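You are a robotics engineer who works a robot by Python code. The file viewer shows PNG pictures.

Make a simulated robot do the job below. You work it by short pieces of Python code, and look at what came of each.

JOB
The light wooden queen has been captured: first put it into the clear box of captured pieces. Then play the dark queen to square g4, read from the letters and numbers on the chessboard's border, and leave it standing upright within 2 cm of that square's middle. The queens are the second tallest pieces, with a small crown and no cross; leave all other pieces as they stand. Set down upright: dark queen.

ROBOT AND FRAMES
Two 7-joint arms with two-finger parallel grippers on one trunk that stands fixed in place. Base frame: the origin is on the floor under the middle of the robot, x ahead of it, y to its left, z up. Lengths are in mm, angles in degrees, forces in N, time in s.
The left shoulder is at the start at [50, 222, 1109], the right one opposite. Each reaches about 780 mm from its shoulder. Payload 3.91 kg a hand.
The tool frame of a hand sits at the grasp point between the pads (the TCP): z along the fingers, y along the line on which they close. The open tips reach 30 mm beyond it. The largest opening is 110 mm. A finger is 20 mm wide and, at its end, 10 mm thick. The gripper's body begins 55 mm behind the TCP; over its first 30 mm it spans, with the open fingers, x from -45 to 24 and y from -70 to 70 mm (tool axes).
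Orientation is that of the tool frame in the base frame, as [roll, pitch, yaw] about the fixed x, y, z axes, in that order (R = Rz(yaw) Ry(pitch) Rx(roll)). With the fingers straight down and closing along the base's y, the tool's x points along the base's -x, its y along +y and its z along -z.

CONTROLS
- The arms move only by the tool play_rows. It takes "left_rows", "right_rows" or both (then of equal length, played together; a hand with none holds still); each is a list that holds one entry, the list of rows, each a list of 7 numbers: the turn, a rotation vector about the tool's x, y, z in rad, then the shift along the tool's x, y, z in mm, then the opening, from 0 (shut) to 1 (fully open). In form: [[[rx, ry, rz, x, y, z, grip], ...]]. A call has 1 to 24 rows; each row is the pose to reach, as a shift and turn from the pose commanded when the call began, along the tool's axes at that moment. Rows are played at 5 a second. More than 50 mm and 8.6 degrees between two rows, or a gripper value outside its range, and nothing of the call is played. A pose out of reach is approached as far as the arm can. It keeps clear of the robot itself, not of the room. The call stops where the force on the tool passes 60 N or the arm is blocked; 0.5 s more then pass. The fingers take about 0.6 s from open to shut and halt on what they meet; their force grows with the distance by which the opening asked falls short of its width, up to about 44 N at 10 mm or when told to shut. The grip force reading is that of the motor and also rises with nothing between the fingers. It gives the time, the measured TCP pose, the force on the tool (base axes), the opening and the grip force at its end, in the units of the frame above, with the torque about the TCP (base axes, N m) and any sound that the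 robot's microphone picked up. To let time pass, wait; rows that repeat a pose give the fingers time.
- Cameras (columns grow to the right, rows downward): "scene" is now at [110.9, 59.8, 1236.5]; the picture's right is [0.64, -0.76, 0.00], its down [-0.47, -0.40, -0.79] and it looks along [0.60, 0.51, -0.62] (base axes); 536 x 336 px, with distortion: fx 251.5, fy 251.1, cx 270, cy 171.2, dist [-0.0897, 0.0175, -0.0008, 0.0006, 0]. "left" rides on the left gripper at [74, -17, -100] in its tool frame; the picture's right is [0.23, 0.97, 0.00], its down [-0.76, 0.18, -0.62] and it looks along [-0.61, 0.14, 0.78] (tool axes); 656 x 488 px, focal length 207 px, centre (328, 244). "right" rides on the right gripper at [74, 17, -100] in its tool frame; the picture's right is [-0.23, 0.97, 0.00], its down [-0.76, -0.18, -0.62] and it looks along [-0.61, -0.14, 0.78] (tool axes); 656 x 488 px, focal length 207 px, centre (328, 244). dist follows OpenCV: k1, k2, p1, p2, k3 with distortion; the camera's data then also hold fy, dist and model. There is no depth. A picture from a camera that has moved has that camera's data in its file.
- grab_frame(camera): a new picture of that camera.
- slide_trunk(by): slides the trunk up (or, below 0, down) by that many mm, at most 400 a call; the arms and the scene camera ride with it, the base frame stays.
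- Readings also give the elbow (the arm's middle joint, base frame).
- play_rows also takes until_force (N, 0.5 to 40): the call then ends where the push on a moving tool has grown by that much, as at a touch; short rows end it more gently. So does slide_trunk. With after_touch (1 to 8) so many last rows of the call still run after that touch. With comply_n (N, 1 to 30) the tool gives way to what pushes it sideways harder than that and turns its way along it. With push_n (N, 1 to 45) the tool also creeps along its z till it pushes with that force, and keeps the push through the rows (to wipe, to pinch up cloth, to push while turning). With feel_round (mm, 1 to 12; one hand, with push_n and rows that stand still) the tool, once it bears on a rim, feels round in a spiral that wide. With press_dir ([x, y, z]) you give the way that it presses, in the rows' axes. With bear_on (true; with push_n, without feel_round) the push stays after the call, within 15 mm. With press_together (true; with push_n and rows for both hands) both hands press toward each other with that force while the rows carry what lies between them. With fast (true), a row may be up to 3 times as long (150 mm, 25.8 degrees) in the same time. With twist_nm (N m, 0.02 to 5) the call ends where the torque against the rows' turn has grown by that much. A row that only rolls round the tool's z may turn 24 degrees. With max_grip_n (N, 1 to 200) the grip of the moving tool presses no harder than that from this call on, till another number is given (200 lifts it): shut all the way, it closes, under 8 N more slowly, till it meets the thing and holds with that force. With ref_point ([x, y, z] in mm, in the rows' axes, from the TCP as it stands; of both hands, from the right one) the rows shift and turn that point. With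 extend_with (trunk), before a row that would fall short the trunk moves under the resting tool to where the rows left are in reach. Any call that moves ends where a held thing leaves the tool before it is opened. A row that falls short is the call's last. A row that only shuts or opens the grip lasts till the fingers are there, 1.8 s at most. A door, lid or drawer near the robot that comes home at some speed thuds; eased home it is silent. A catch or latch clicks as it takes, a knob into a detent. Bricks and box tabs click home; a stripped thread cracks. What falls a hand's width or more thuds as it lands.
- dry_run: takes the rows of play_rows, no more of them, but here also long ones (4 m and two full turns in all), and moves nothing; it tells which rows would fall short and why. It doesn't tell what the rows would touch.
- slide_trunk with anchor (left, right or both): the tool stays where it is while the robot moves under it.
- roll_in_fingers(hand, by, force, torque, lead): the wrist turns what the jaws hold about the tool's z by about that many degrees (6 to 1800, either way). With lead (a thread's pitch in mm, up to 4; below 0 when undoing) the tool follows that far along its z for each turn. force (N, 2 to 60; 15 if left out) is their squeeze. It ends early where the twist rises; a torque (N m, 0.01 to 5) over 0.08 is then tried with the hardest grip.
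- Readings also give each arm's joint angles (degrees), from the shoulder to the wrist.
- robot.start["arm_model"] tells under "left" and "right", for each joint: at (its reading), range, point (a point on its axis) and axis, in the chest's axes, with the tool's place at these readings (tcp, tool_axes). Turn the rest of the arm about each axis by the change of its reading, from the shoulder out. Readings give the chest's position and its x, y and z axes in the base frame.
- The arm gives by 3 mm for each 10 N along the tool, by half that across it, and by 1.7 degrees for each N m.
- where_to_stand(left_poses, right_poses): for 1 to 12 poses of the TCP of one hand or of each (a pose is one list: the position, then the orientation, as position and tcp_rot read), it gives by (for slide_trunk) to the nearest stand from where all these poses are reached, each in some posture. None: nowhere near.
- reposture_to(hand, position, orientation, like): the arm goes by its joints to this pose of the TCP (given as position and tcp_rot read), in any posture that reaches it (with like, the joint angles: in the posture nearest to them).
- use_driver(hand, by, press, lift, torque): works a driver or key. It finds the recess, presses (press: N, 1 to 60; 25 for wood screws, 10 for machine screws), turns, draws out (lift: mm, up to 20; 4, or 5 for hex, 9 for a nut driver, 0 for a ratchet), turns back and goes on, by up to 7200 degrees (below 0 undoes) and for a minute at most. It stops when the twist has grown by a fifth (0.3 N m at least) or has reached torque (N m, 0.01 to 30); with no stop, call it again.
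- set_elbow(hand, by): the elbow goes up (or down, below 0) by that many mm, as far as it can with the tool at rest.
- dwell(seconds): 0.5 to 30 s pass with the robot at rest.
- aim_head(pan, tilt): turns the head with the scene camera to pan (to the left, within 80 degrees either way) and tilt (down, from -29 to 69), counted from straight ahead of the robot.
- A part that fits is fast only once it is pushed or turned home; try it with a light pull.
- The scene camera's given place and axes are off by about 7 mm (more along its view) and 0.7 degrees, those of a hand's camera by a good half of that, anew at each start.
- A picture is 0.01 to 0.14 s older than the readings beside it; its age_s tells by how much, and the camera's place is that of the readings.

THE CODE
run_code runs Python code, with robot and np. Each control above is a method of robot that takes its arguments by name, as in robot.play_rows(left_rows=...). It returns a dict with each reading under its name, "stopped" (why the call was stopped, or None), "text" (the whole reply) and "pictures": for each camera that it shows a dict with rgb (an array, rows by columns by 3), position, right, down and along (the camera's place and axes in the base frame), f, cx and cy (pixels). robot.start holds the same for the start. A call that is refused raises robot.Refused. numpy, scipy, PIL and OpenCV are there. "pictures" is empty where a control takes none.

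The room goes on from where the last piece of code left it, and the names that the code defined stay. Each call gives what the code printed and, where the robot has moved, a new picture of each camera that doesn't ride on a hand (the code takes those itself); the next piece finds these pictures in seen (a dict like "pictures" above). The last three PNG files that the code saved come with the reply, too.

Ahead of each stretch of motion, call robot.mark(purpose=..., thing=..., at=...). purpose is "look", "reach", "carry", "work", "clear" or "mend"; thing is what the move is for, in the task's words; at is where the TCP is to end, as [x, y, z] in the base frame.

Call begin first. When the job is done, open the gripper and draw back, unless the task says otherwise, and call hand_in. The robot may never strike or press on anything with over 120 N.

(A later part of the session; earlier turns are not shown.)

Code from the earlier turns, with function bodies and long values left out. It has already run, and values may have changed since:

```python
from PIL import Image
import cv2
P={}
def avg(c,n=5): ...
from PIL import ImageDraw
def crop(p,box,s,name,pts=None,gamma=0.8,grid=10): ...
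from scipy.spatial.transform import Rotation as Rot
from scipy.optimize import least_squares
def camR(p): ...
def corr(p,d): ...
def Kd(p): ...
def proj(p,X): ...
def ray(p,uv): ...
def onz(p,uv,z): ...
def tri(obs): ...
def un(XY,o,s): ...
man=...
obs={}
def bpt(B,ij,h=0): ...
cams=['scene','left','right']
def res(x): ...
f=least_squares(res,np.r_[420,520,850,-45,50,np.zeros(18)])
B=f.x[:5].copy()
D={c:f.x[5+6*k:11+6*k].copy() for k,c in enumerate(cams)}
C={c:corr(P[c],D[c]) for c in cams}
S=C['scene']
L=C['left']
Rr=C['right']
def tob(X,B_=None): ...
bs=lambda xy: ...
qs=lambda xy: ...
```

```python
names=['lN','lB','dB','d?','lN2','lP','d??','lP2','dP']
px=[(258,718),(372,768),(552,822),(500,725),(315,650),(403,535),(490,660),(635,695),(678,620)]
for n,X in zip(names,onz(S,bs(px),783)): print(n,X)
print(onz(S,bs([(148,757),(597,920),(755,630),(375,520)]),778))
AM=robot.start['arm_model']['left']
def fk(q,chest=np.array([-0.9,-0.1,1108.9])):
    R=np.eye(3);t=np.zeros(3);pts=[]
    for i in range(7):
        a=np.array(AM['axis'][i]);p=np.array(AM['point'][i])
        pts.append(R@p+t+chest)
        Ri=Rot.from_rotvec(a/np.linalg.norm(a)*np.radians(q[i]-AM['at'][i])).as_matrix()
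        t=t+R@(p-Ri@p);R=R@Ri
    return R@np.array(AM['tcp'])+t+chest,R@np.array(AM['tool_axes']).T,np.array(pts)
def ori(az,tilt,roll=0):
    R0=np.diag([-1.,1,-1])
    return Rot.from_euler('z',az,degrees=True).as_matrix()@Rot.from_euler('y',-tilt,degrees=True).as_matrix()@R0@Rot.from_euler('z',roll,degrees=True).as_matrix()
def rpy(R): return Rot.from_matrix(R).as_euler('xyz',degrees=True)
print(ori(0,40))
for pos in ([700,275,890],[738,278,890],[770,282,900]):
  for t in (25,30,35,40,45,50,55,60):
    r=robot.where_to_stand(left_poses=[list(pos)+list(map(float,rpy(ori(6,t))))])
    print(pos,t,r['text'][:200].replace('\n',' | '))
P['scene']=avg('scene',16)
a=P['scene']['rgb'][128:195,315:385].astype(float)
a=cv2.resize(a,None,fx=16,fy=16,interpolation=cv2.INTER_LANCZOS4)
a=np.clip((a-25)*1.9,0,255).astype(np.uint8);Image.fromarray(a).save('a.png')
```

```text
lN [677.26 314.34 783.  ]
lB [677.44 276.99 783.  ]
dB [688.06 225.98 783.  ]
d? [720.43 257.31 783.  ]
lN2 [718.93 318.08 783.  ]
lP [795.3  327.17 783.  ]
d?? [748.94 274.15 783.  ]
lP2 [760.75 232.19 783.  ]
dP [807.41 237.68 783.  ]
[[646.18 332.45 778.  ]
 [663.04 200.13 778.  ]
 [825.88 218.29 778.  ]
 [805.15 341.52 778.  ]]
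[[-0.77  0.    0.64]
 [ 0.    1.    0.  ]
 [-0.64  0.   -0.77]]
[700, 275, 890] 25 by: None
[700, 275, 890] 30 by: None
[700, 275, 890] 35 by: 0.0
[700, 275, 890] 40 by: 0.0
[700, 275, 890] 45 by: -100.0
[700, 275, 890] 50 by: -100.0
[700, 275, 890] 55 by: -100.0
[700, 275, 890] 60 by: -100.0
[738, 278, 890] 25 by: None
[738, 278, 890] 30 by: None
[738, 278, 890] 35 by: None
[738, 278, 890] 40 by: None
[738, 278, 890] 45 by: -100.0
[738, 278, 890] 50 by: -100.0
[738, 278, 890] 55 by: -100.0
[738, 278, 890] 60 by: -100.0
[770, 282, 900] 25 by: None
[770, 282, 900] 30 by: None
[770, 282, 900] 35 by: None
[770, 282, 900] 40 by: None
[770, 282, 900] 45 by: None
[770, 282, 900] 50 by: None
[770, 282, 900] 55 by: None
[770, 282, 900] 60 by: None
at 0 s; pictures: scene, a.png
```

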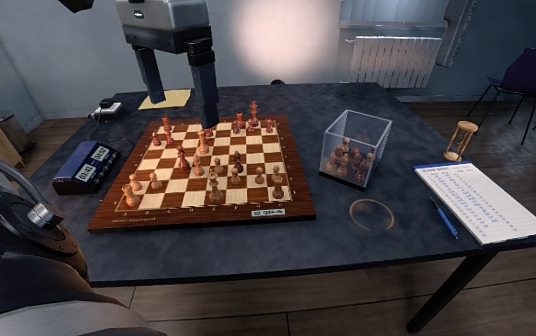

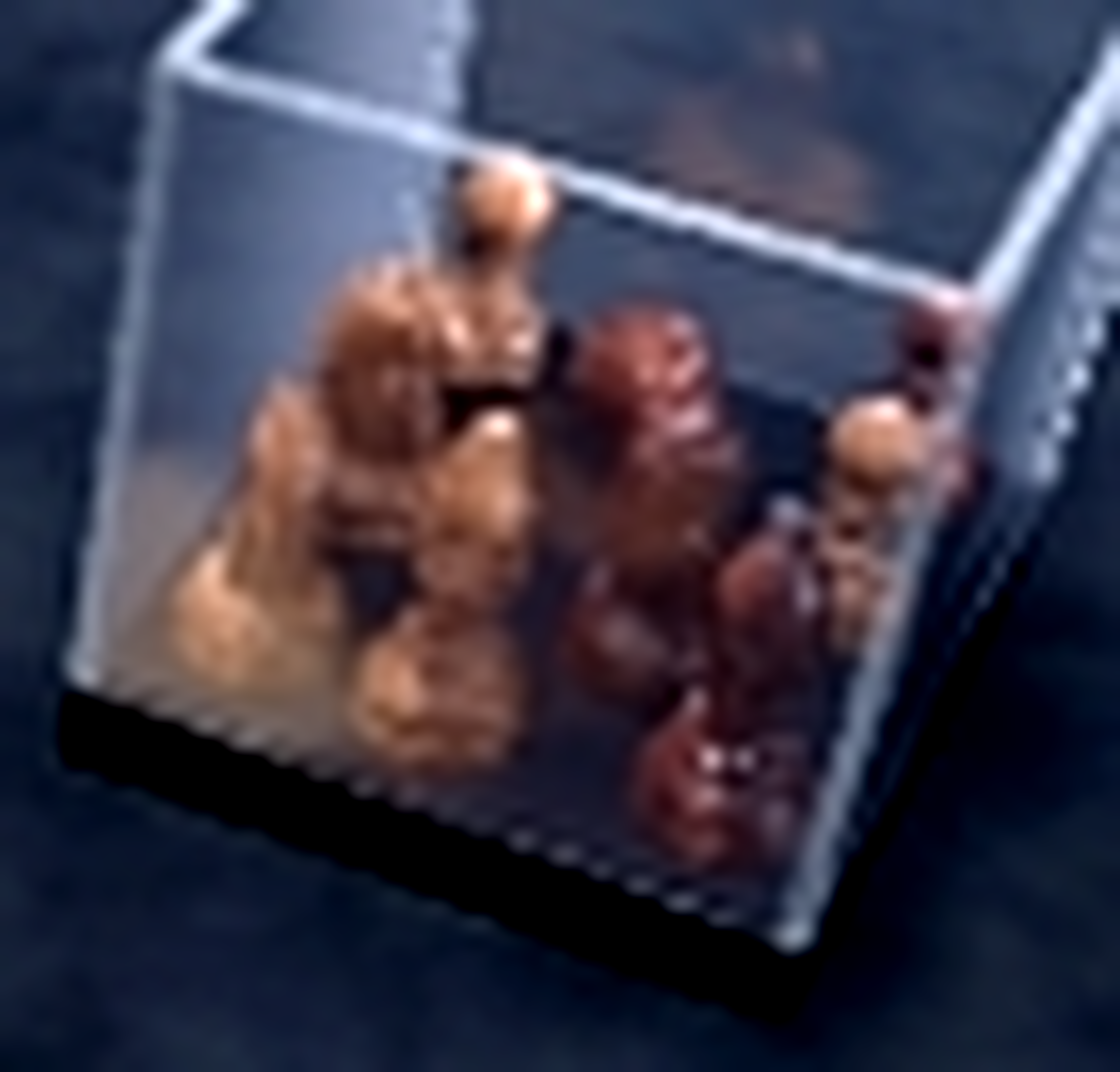

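```python
from scipy.spatial.transform import Slerp
last=dict(robot.start)
def cur():
    return np.array(last['left_position'],float),Rot.from_euler('xyz',last['left_tcp_rot'],degrees=True).as_matrix()
def torows(way):
    p0,R0=cur()
    return [[*map(float,Rot.from_matrix(R0.T@R).as_rotvec()),*map(float,R0.T@(np.array(p)-p0)),float(g)] for p,R,g in way]
def ease(n):
    s=np.arange(1,n+1)/n; return .5*s+.5*(3*s**2-2*s**3)
def line(p1,R1,g0,g1,n,start=None):
    p0,R0=cur() if start is None else start
    sl=Slerp([0,1],Rot.from_matrix([R0,R1]))
    return [(p0+(np.array(p1)-p0)*s,sl(min(s,1)).as_matrix(),g0+(g1-g0)*s) for s in ease(n)]
def show(r):
    print('stopped:',r['stopped'],{k:r[k] for k in r if k.startswith('left_') or k in('t','chest position') or 'sound' in k})
def play(way,**kw):
    global last
    r=robot.play_rows(left_rows=[torows(way)],**kw); last=r; show(r); return r
def dry(way): print(robot.dry_run(left_rows=[torows(way)])['text'])
LQ=np.array([488.,668.,784.2])
Rg=ori(52,42); pg=LQ+[0,0,75]-22*Rg[:,2]
pre=pg-75*Rg[:,2]+[0,0,25]
print(pg,pre)
p0,R0=cur()
mid=p0+(pre-p0)*.42; Rm=ori(16,22)
w1=line(mid,Rm,1,.45,5)
dry(w1+line(pre,Rg,.45,.45,7,(mid,Rm))+[(pg,Rg,.45)])
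robot.mark(purpose='reach',thing='light wooden queen',at=[float(v) for v in pg])
r=play(w1); print(r['text'])
L1=avg('left');S1=avg('scene')
crop(L1,(0,0,656,488),2,'a.png',grid=50)
bc=proj(L1,[738,278,840])[0].astype(int);print(bc)
crop(L1,(bc[0]-60,bc[1]-60,bc[0]+60,bc[1]+60),10,'b.png')
crop(S1,(0,0,400,250),4,'c.png',grid=20)
```

```text
[478.94 656.4  875.55] [448.04 616.85 956.29]
every row is in reach
stopped: None {'t': 1.6, 'left_position': [346.1, 466.3, 1048.9], 'left_tcp_rot': [-179.9, 22.0, -163.9], 'left_force': [0.0, -0.2, 0.5], 'left_ft_torque': [-0.02, 0.01, -0.04], 'left_grip_width': 49.0, 'left_gripper_force': 0.1, 'left_joint angles': [42.8, 110.7, -30.3, 116.8, 98.3, -76.8, 32.2], 'left_elbow': [-4.1, 504.6, 1188.6], 'chest position': [-0.9, -0.1, 1108.9]}
t: 1.6
left_position: [346.1, 466.3, 1048.9]
left_tcp_rot: [-179.9, 22.0, -163.9]
left_force: [0.0, -0.2, 0.5]
left_ft_torque: [-0.02, 0.01, -0.04]
left_grip_width: 49.0
left_gripper_force: 0.1
left_joint angles: [42.8, 110.7, -30.3, 116.8, 98.3, -76.8, 32.2]
left_elbow: [-4.1, 504.6, 1188.6]
right_position: [340.8, 30.4, 1209.7]
right_tcp_rot: [179.9, 0.0, -179.9]
right_force: [-0.1, -1.0, 0.0]
right_ft_torque: [-0.01, -0.02, 0.01]
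right_grip_width: 110.0
right_gripper_force: 0.0
right_joint angles: [121.0, 3.8, -70.3, 77.3, -61.6, 115.2, -94.5]
right_elbow: [301.6, -223.9, 1267.8]
left joints allow a turn about the tool's z of: [200.0, -140.0]
trunk travel left (down, up): [-351.0, 132.0]
chest position: [-0.9, -0.1, 1108.9]
chest axes: [[1.0, 0.0, -0.0001], [0.0, 1.0, 0.0], [0.0001, 0.0, 1.0]]
head pan, tilt: [40.1, 38.0]
[180 207]
at 2 s; pictures: scene, a.png, b.png, c.png
```

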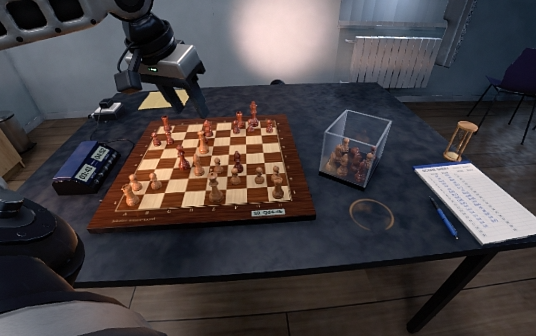

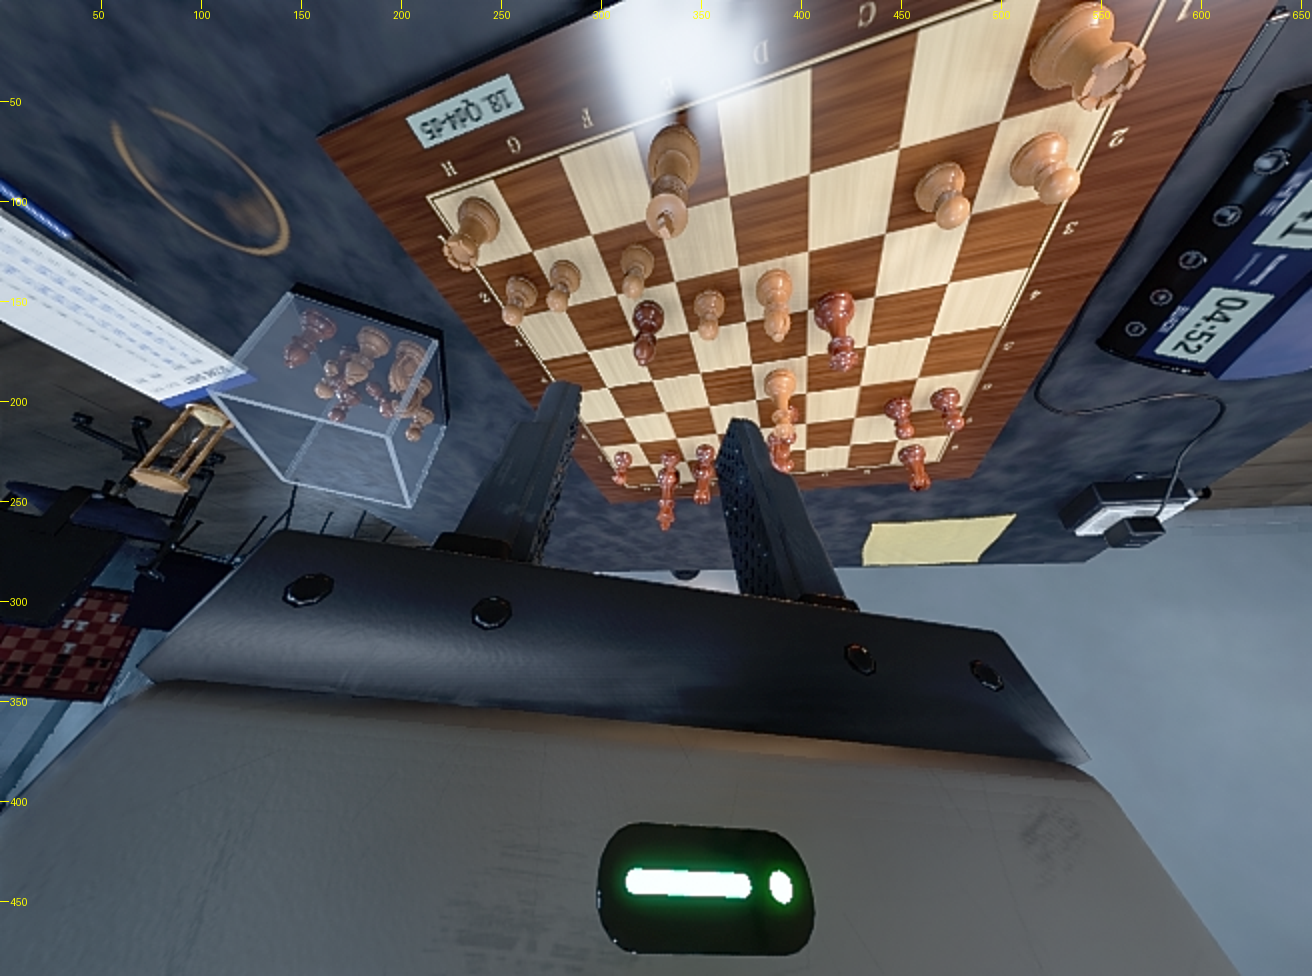

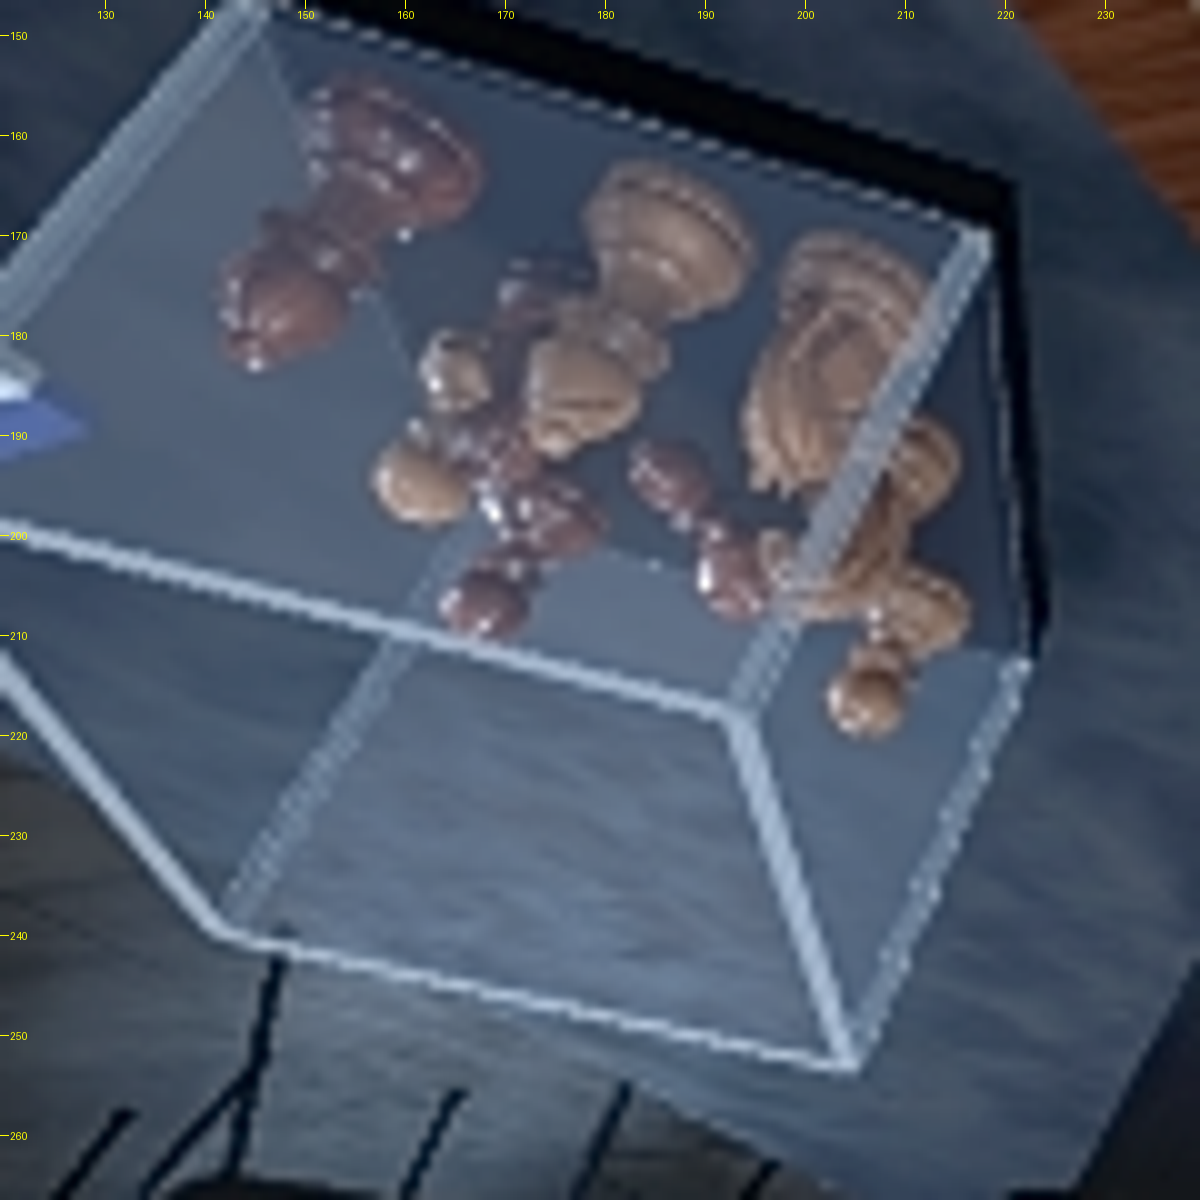

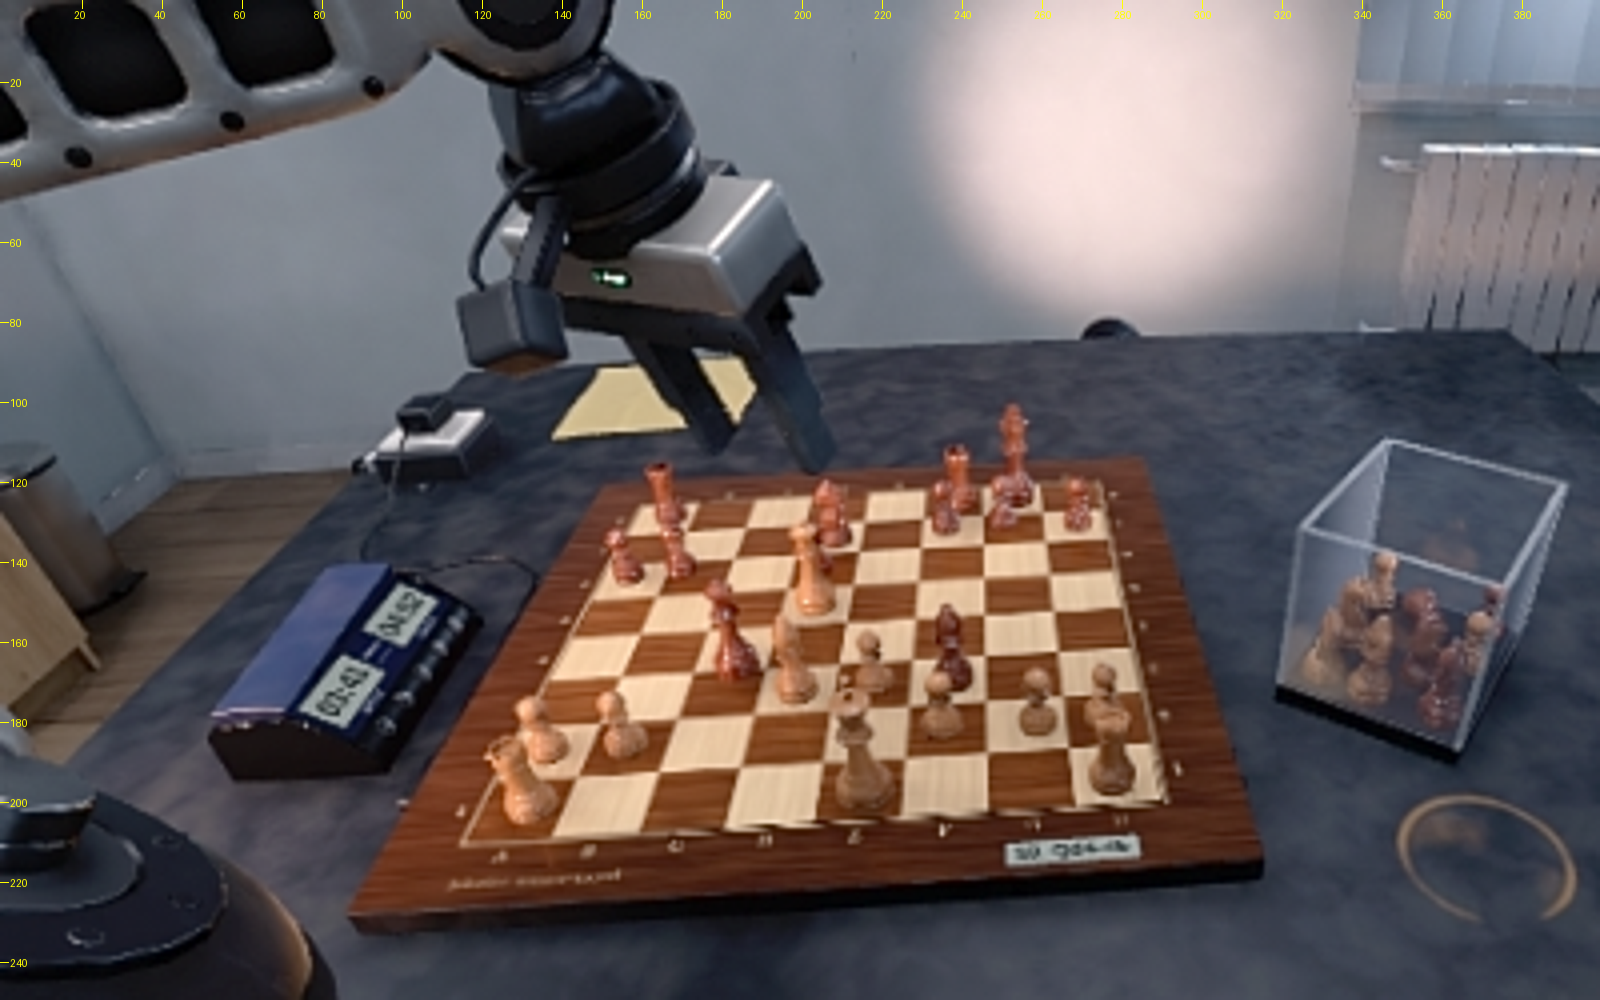

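```python
def autocorners(p,c,win=3,tol=1.2):
    q=corr(p,D[c]); g=cv2.cvtColor(p['rgb'],cv2.COLOR_RGB2GRAY); H,W=g.shape
    IJ=[];UV=[]
    from scipy.ndimage import map_coordinates as mc
    for i in range(1,8):
        for j in range(1,8):
            X=bpt(B,(i,j))
            if (X[0]-q['position'])@q['along']<20: continue
            uv=proj(q,X)[0]
            if not(8<uv[0]<W-8 and 8<uv[1]<H-8): continue
            u2=cv2.cornerSubPix(g,uv.astype(np.float32).reshape(1,1,2).copy(),(win,win),(-1,-1),(3,40,.001)).reshape(2).astype(float)
            if np.linalg.norm(u2-uv)>tol*3 or np.linalg.norm(u2-uv)<1e-3: continue
            li=[];da=[]
            for sx in(-1,1):
                for sy in(-1,1):
                    pts=proj(q,bpt(B,[(i+sx*a,j+sy*b) for a,b in((.12,.14),(.12,.28),(.28,.14),(.25,.25))]))+u2-uv
                    v=mc(g.astype(float),[pts[:,1],pts[:,0]],order=1)
                    (da if (int(i+sx*.5)+int(j+sy*.5))%2==0 else li).extend(v)
            if min(li)-max(da)>50 and np.ptp(li)<45 and np.ptp(da)<40: IJ.append((i,j));UV.append(u2)
    IJ=np.array(IJ,float);UV=np.array(UV)
    print(len(IJ),'corners, offset',(UV-proj(q,bpt(B,IJ))).mean(0),(UV-proj(q,bpt(B,IJ))).std(0))
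    return IJ,UV
views=[(c,P[c],*obs[c]) for c in cams]
views.append(('left',L1,*autocorners(L1,'left')))
def refit():
    global B,D,E
    def res(x):
        r=[]
        for n,(c,p,ij,uv) in enumerate(views):
            k=cams.index(c);d=x[5+6*k:11+6*k]; e=x[23+6*n:29+6*n]
            r+=list(((proj(corr(p,d+e),bpt(x[:5],ij))-uv)/.25).ravel())
            r+=list(e[:3]/.3)+list(e[3:]/.05)
        for k,c in enumerate(cams):
            d=x[5+6*k:11+6*k]
            sp,sa=(np.array([4,4,8]),.4) if c=='scene' else (np.array([2.2,2.2,4]),.25)
            r+=list(d[:3]/sp)+list(d[3:]/sa)
        return np.array(r)
    f=least_squares(res,np.r_[B,np.concatenate([D[c] for c in cams]),np.zeros(6*len(views))],loss='soft_l1',f_scale=2)
    B=f.x[:5].copy(); D={c:f.x[5+6*k:11+6*k].copy() for k,c in enumerate(cams)}; E=f.x[23:].reshape(-1,6)
    print(B,D,np.sqrt(np.mean(f.fun**2)),np.sqrt(np.diag(np.linalg.inv(f.jac.T@f.jac)))[:5])
    return [corr(p,D[c]+E[n]) for n,(c,p,_,_) in enumerate(views)]
V=refit(); S,L,Rr,l1=V
b1=lambda xy: un(xy,(120,147),10)
for n,a,b in [('rim NL',(208,368),(740,715)),('rim FL',(417,152),(850,1067)),('rim FR',(862,263),(218,932)),('floor NL',(148,757),(980,232)),('bottom NL',(138,803),(1018,180)),
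  ('lP head',(415,457),(866,702)),('lP2 head',(645,605),(420,482)),('dP head',(688,540),(483,603)),('lB top',(410,592),(552,443)),('dB top',(592,650),(252,357)),
  ('lB base',(372,768),(668,235)),('dB base',(552,822),(392,145)),('lN base',(258,718),(857,295)),('lN2 base',(315,645),(905,462)),('lP base',(403,535),(915,605)),('d?? ',(500,560),(730,578)),('d?? b',(540,615),(668,477)),('dN base',(500,725),(555,305))]:
    print(n,tri([(S,bs(a)),(l1,b1(b))]))
print('rim NR',tri([(S,bs((712,520))),(Rr,un((312,548),(390,200),10)),(l1,un((209,392),(0,0),2))]))
crop(L1,(360,120,450,245),10,'a.png')
crop(S1,(105,30,215,125),12,'b.png')
```

```text
29 corners, offset [ 0.46 -0.18] [0.18 0.17]
[491.4  633.93 778.38 -44.83  54.66] {'scene': array([-2.79,  0.01, 11.91, -0.38, -0.39,  0.14]), 'left': array([ 1.  , -0.  ,  3.66, -0.24,  0.21,  0.15]), 'right': array([-3.25,  0.22, -3.14,  0.13,  0.06, -0.16])} 0.4768951918260658 [1.88 2.55 3.12 0.14 0.28]
rim NL (array([650.85, 334.13, 902.28]), [array([-0. ,  0.2]), array([-0.1,  0.2])])
rim FL (array([810.91, 353.8 , 902.63]), [array([ 0., -0.]), array([ 0., -0.])])
rim FR (array([827.78, 221.2 , 902.75]), [array([-0. ,  0.1]), array([-0. ,  0.1])])
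floor NL (array([648.67, 334.14, 773.81]), [array([-0.,  0.]), array([-0.,  0.])])
bottom NL (array([650.01, 335.86, 754.67]), [array([-0.,  0.]), array([-0.,  0.])])
lP head (array([789.99, 327.03, 813.65]), [array([ 0., -0.]), array([ 0., -0.])])
lP2 head (array([753.12, 235.23, 815.86]), [array([-0.1,  0.3]), array([-0.1,  0.4])])
dP head (array([802.25, 240.85, 812.71]), [array([ 0. , -0.1]), array([ 0. , -0.1])])
lB top (array([678.61, 277.88, 841.29]), [array([-0. ,  0.1]), array([-0. ,  0.2])])
dB top (array([684.34, 227.38, 841.59]), [array([-0.1,  0.2]), array([-0.1,  0.3])])
lB base (array([676.32, 276.9 , 782.59]), [array([ 0.1, -0.1]), array([ 0.1, -0.2])])
dB base (array([684.5 , 225.63, 782.23]), [array([-0.2,  0.4]), array([-0.2,  0.6])])
lN base (array([673.54, 313.33, 783.12]), [array([-0.1,  0.2]), array([-0.1,  0.3])])
lN2 base (array([730.29, 323.17, 777.35]), [array([ 0.3, -0.7]), array([ 0.2, -1. ])])
lP base (array([793.87, 327.38, 780.38]), [array([-0.1,  0.4]), array([-0.1,  0.5])])
d??  (array([781.62, 289.67, 795.4 ]), [array([ 0.1, -0.2]), array([ 0.1, -0.3])])
d?? b (array([772.91, 270.9 , 783.01]), [array([-0.4,  1. ]), array([-0.3,  1.3])])
dN base (array([709.98, 254.65, 787.64]), [array([-0.1,  0.3]), array([-0.1,  0.4])])
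rim NR (array([666.48, 201.77, 903.31]), [array([ 0.3, -0.2]), array([-0.1, -0.5]), array([0.4, 0.5])])
at 2 s; pictures: a.png, b.png
```

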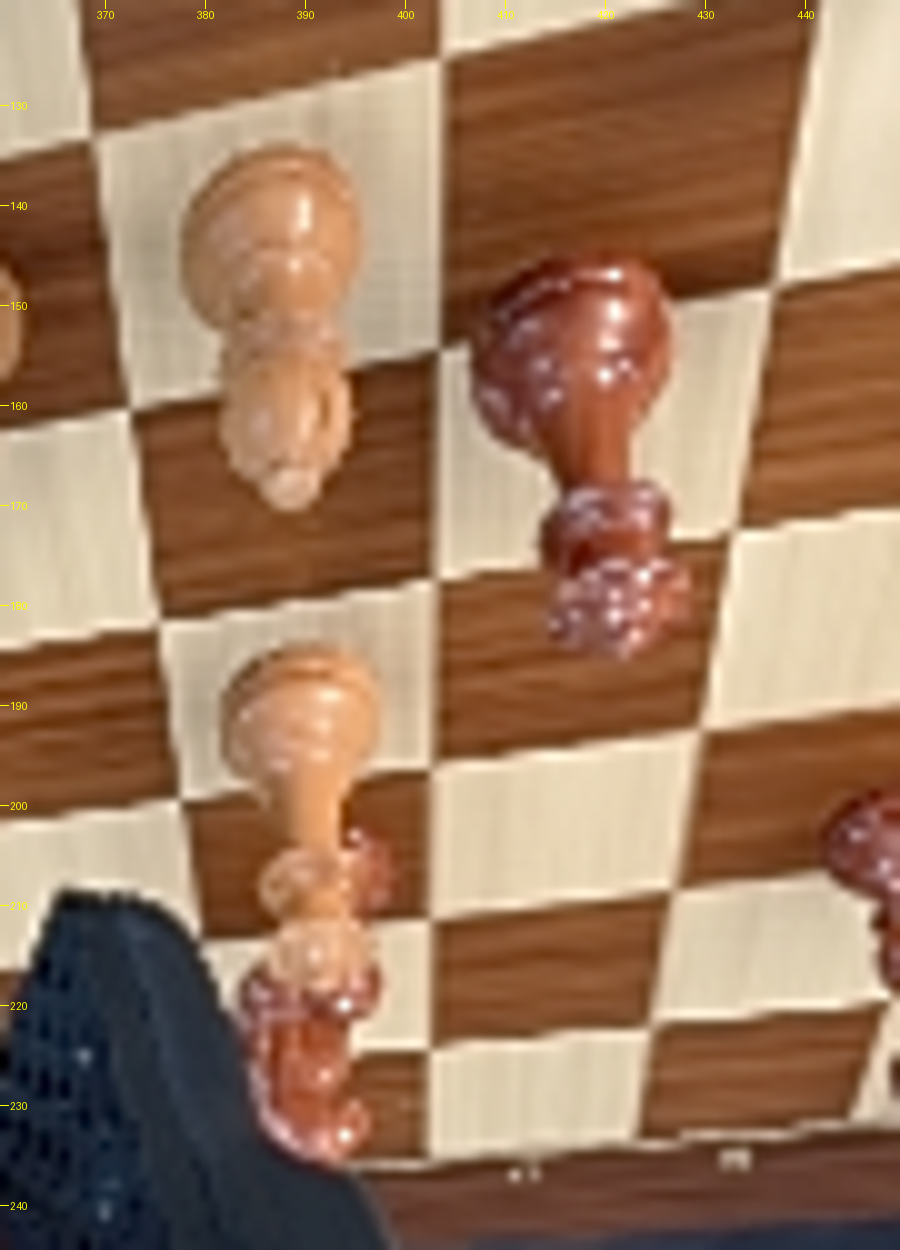

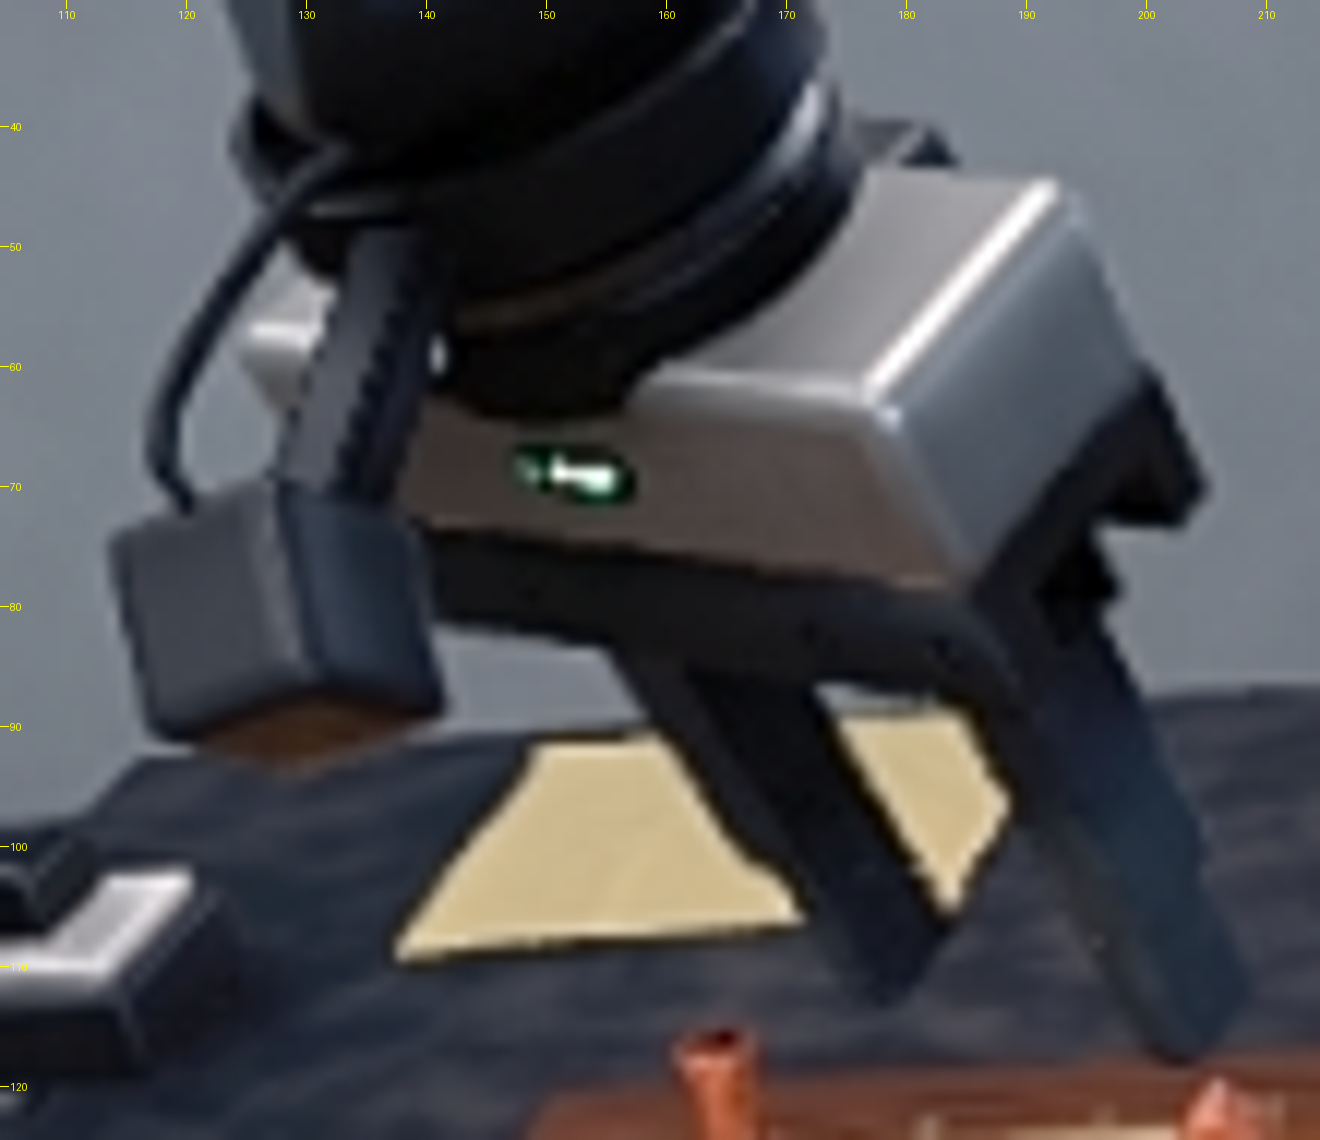

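```python
a1=lambda xy: un(xy,(360,120),10)
print('LQ crown',tri([(S,qs((572,208))),(l1,a1((323,950)))]))
print('LQ collar',tri([(S,qs((587,280))),(l1,a1((313,887)))]))
print('LQ base',tri([(S,qs((622,480))),(l1,a1((301,718)))]))
print('DQ crown',tri([(S,qs((233,442))),(l1,a1((620,603))),(L,un((1045,853),(270,90),6))]))
print('DQ collar',tri([(S,qs((258,530))),(l1,a1((607,532)))]))
print('DQ base',tri([(S,qs((314,730))),(l1,a1((571,352))),(L,un((980,765),(270,90),6))]))
p,R=cur()
def totool_plane(cam,uv,axis,val):
    o=R.T@(cam['position']-p); v=ray(cam,uv)@R
    return o+v*((val-o[axis])/v[:,axis])[:,None]
print('body edge',totool_plane(l1,un([(275,530),(1000,632)],(0,0),2),2,-55))
print('body edge2',totool_plane(l1,un([(137,667),(1090,760)],(0,0),2),0,24))
print('tips',totool_plane(l1,un([(580,385),(552,381)],(0,0),2),2,30),totool_plane(l1,un([(733,418),(750,420),(716,455)],(0,0),2),2,30))
for pos in ([725,286,880],[735,286,880],[745,290,880]):
  for t in (36,38,40,42,44,46):
    r=robot.where_to_stand(left_poses=[list(pos)+list(map(float,rpy(ori(6,t))))])
    print(pos,t,r['text'][:200].replace('\n',' | '),end='; ')
  print()
```

```text
LQ crown (array([492.66, 674.  , 845.44]), [array([ 0., -0.]), array([ 0., -0.])])
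LQ collar (array([491.69, 671.92, 830.67]), [array([ 0., -0.]), array([ 0.1, -0.1])])
LQ base (array([491.11, 672.39, 784.11]), [array([ 0.1, -0.1]), array([ 0.1, -0.1])])
DQ crown (array([395.55, 641.98, 853.01]), [array([-0.2,  0.1]), array([-0.5, -0.6]), array([0.3, 0.6])])
DQ collar (array([400.56, 650.55, 828.4 ]), [array([-0.1,  0. ]), array([-0.1,  0.1])])
DQ base (array([399.24, 648.27, 784.71]), [array([-0.2,  0.2]), array([-0.3, -0.3]), array([0.1, 0.4])])
body edge [[ 18.39 -59.79 -55.  ]
 [ 18.9   60.89 -55.  ]]
body edge2 [[ 24.   -55.11 -77.61]
 [ 24.    52.73 -77.93]]
tips [[  8.44 -27.12  30.  ]
 [  7.78 -36.18  30.  ]] [[ 8.14 26.14 30.  ]
 [ 8.73 32.21 30.  ]
 [-7.97 25.25 30.  ]]
[725, 286, 880] 36 by: None; [725, 286, 880] 38 by: None; [725, 286, 880] 40 by: -100.0; [725, 286, 880] 42 by: -100.0; [725, 286, 880] 44 by: -100.0; [725, 286, 880] 46 by: -100.0; 
[735, 286, 880] 36 by: None; [735, 286, 880] 38 by: None; [735, 286, 880] 40 by: None; [735, 286, 880] 42 by: None; [735, 286, 880] 44 by: -100.0; [735, 286, 880] 46 by: -100.0; 
[745, 290, 880] 36 by: None; [745, 290, 880] 38 by: None; [745, 290, 880] 40 by: None; [745, 290, 880] 42 by: None; [745, 290, 880] 44 by: None; [745, 290, 880] 46 by: None;
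at 2 s; pictures: scene
```

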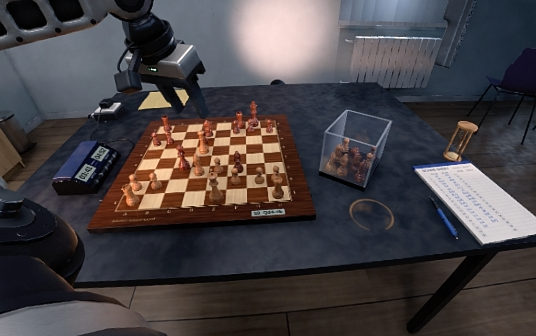

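```python
LQ=np.array([491.3,672.4,B[2]])
Rg=ori(52,43); gp=np.array([1.,0,20.5])
pg=LQ+[0,0,69]-Rg@gp
pre=pg-50*Rg[:,2]+[0,0,8]
w=line(pre,Rg,.45,.42,8); dry(w)
robot.mark(purpose='reach',thing='light wooden queen',at=[float(v) for v in pg])
r=play(w)
L2=avg('left');S2=avg('scene')
views.append(('left',L2,*autocorners(L2,'left',tol=2.5)))
V=refit(); S=V[0]; l1=V[3]; l2=V[4]
crop(L2,(0,0,656,488),2,'a.png',grid=50)
crop(L2,(250,90,400,250),8,'b.png')
crop(S2,(120,50,280,210),7,'c.png')
```

```text
every row is in reach
stopped: None {'t': 3.8, 'left_position': [462.9, 634.9, 906.7], 'left_tcp_rot': [179.8, 43.2, -128.2], 'left_force': [-0.3, 0.3, -1.4], 'left_ft_torque': [-0.01, 0.03, 0.01], 'left_grip_width': 46.1, 'left_gripper_force': 0.2, 'left_joint angles': [32.8, 80.8, -36.4, 84.8, 44.8, -62.2, 63.2], 'left_elbow': [95.6, 514.2, 1069.0], 'chest position': [-0.9, -0.2, 1108.9]}
12 corners, offset [-0.25 -1.97] [0.33 0.4 ]
[493.93 635.5  773.65 -44.89  55.06] {'scene': array([-1.84,  1.96, 11.02, -0.41, -0.33,  0.17]), 'left': array([ 0.64, -0.96,  5.19, -0.2 ,  0.18,  0.23]), 'right': array([-5.4 ,  0.41, -2.33,  0.12, -0.  , -0.12])} 0.5092703995167126 [0.86 1.33 1.77 0.11 0.14]
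at 4 s; pictures: scene, a.png, b.png, c.png
```

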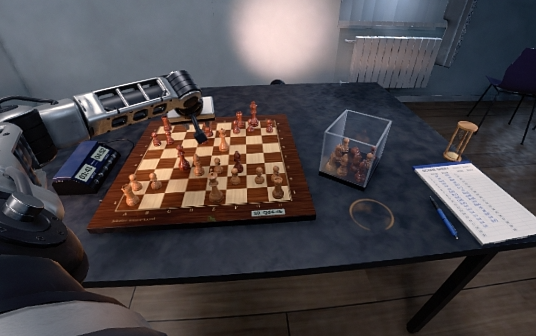

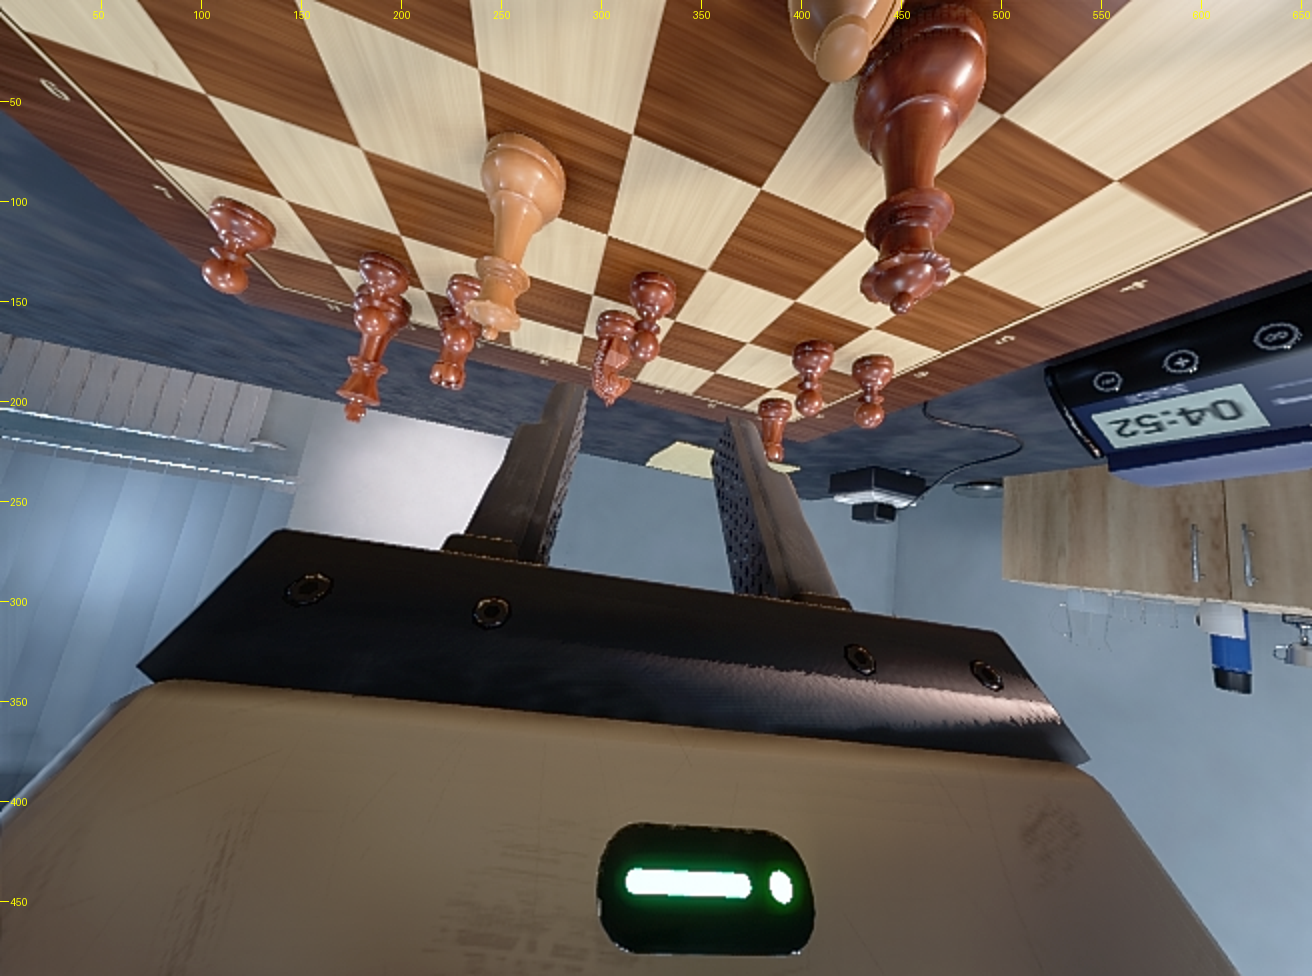

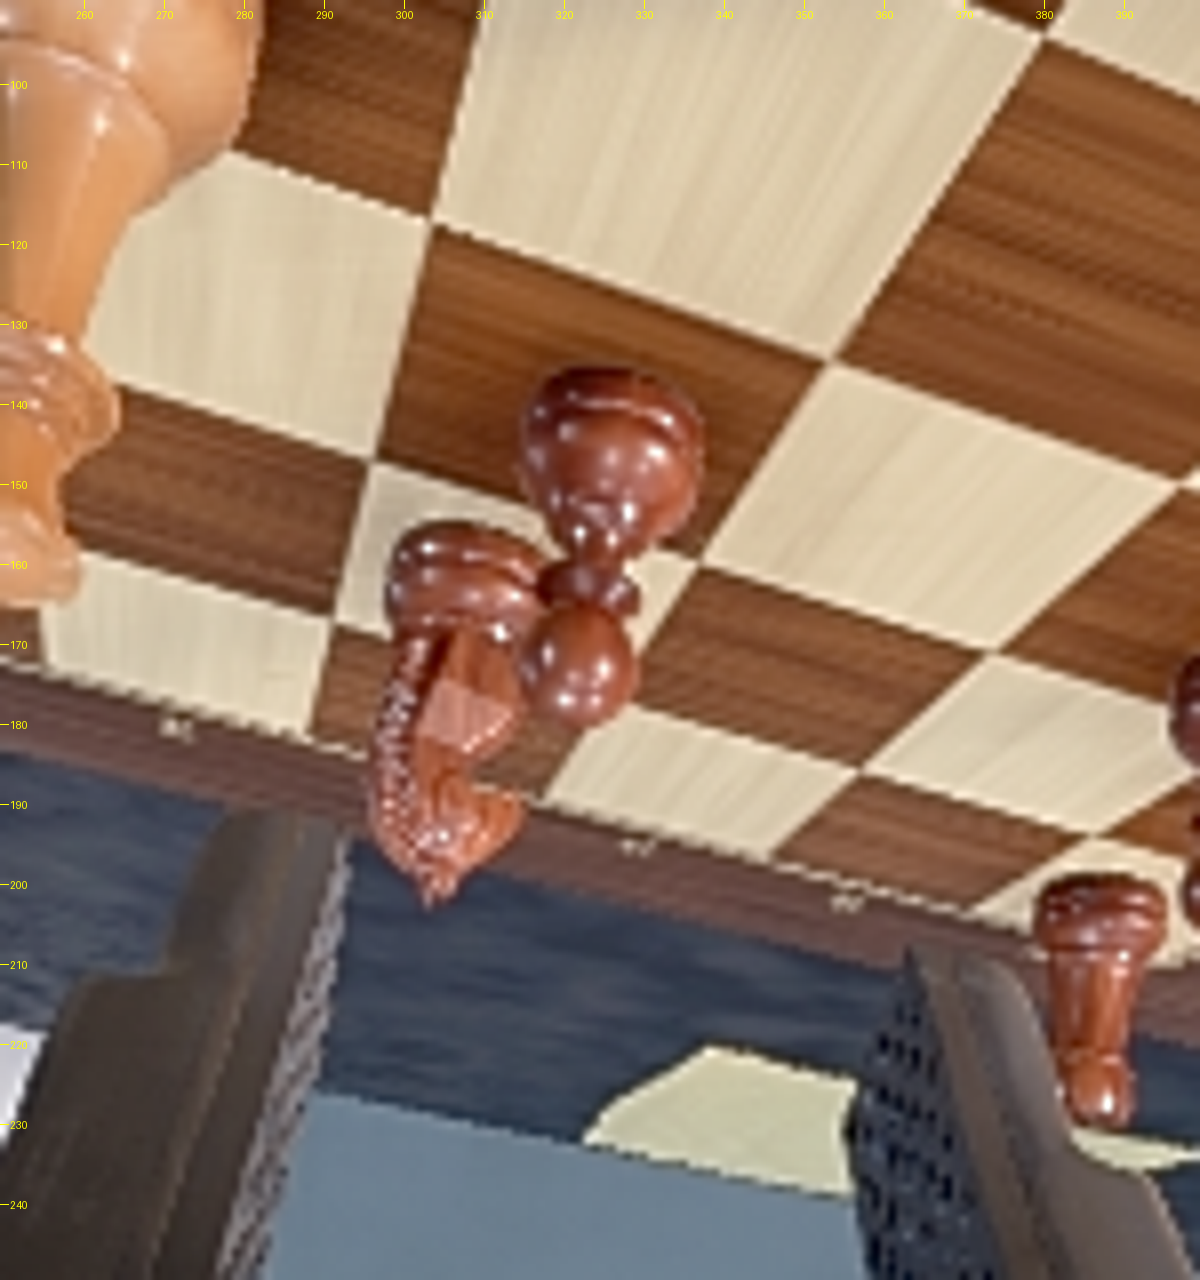

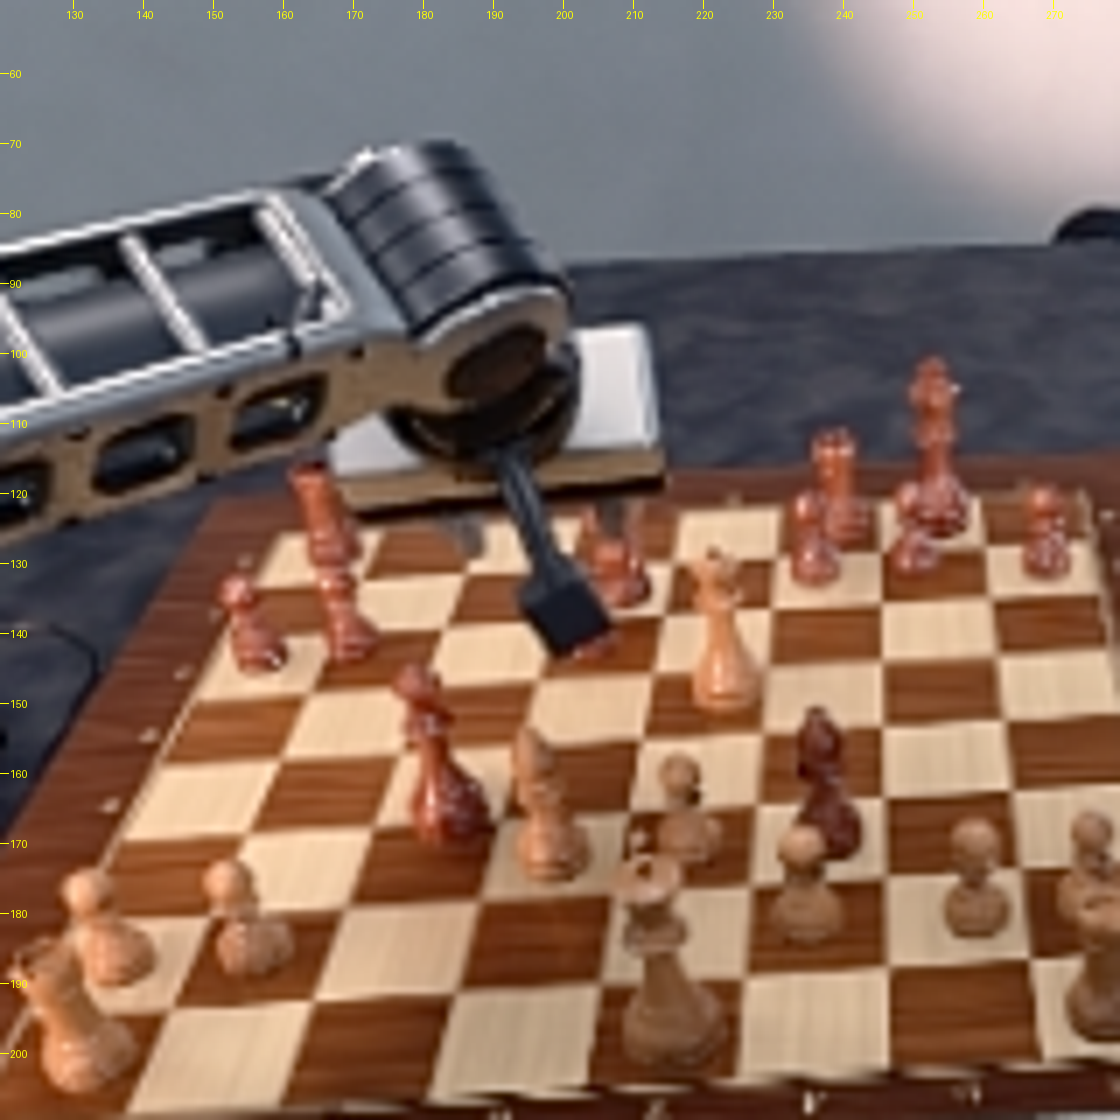

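```python
import time
time.sleep(1)
L3=avg('left');S3=avg('scene')
print('change',np.abs(cv2.GaussianBlur(L3['rgb'].astype(float)-L2['rgb'],(5,5),0)).max())
views[4]=('left',L3,*autocorners(L3,'left',tol=1))
V=refit(); S,L,Rr,l1,l2=V
crop(L3,(215,55,300,180),10,'a.png',grid=5)
crop(L3,(385,0,510,170),7,'b.png',grid=10)
d=np.abs(S3['rgb'].astype(float)-S1['rgb']).max(2)
Image.fromarray(np.clip(d*3,0,255).astype(np.uint8)).resize((1608,1008)).save('c.png')
```

```text
change 7.96484375
13 corners, offset [ 0.17 -0.16] [0.23 0.2 ]
[493.86 635.52 773.92 -44.86  55.03] {'scene': array([-1.66,  1.72, 11.37, -0.41, -0.35,  0.15]), 'left': array([ 0.82, -1.  ,  5.25, -0.23,  0.17,  0.2 ]), 'right': array([-5.11,  0.53, -2.1 ,  0.11,  0.02, -0.14])} 0.5071607972431366 [0.86 1.32 1.75 0.11 0.14]
at 4 s; pictures: a.png, b.png, c.png
```

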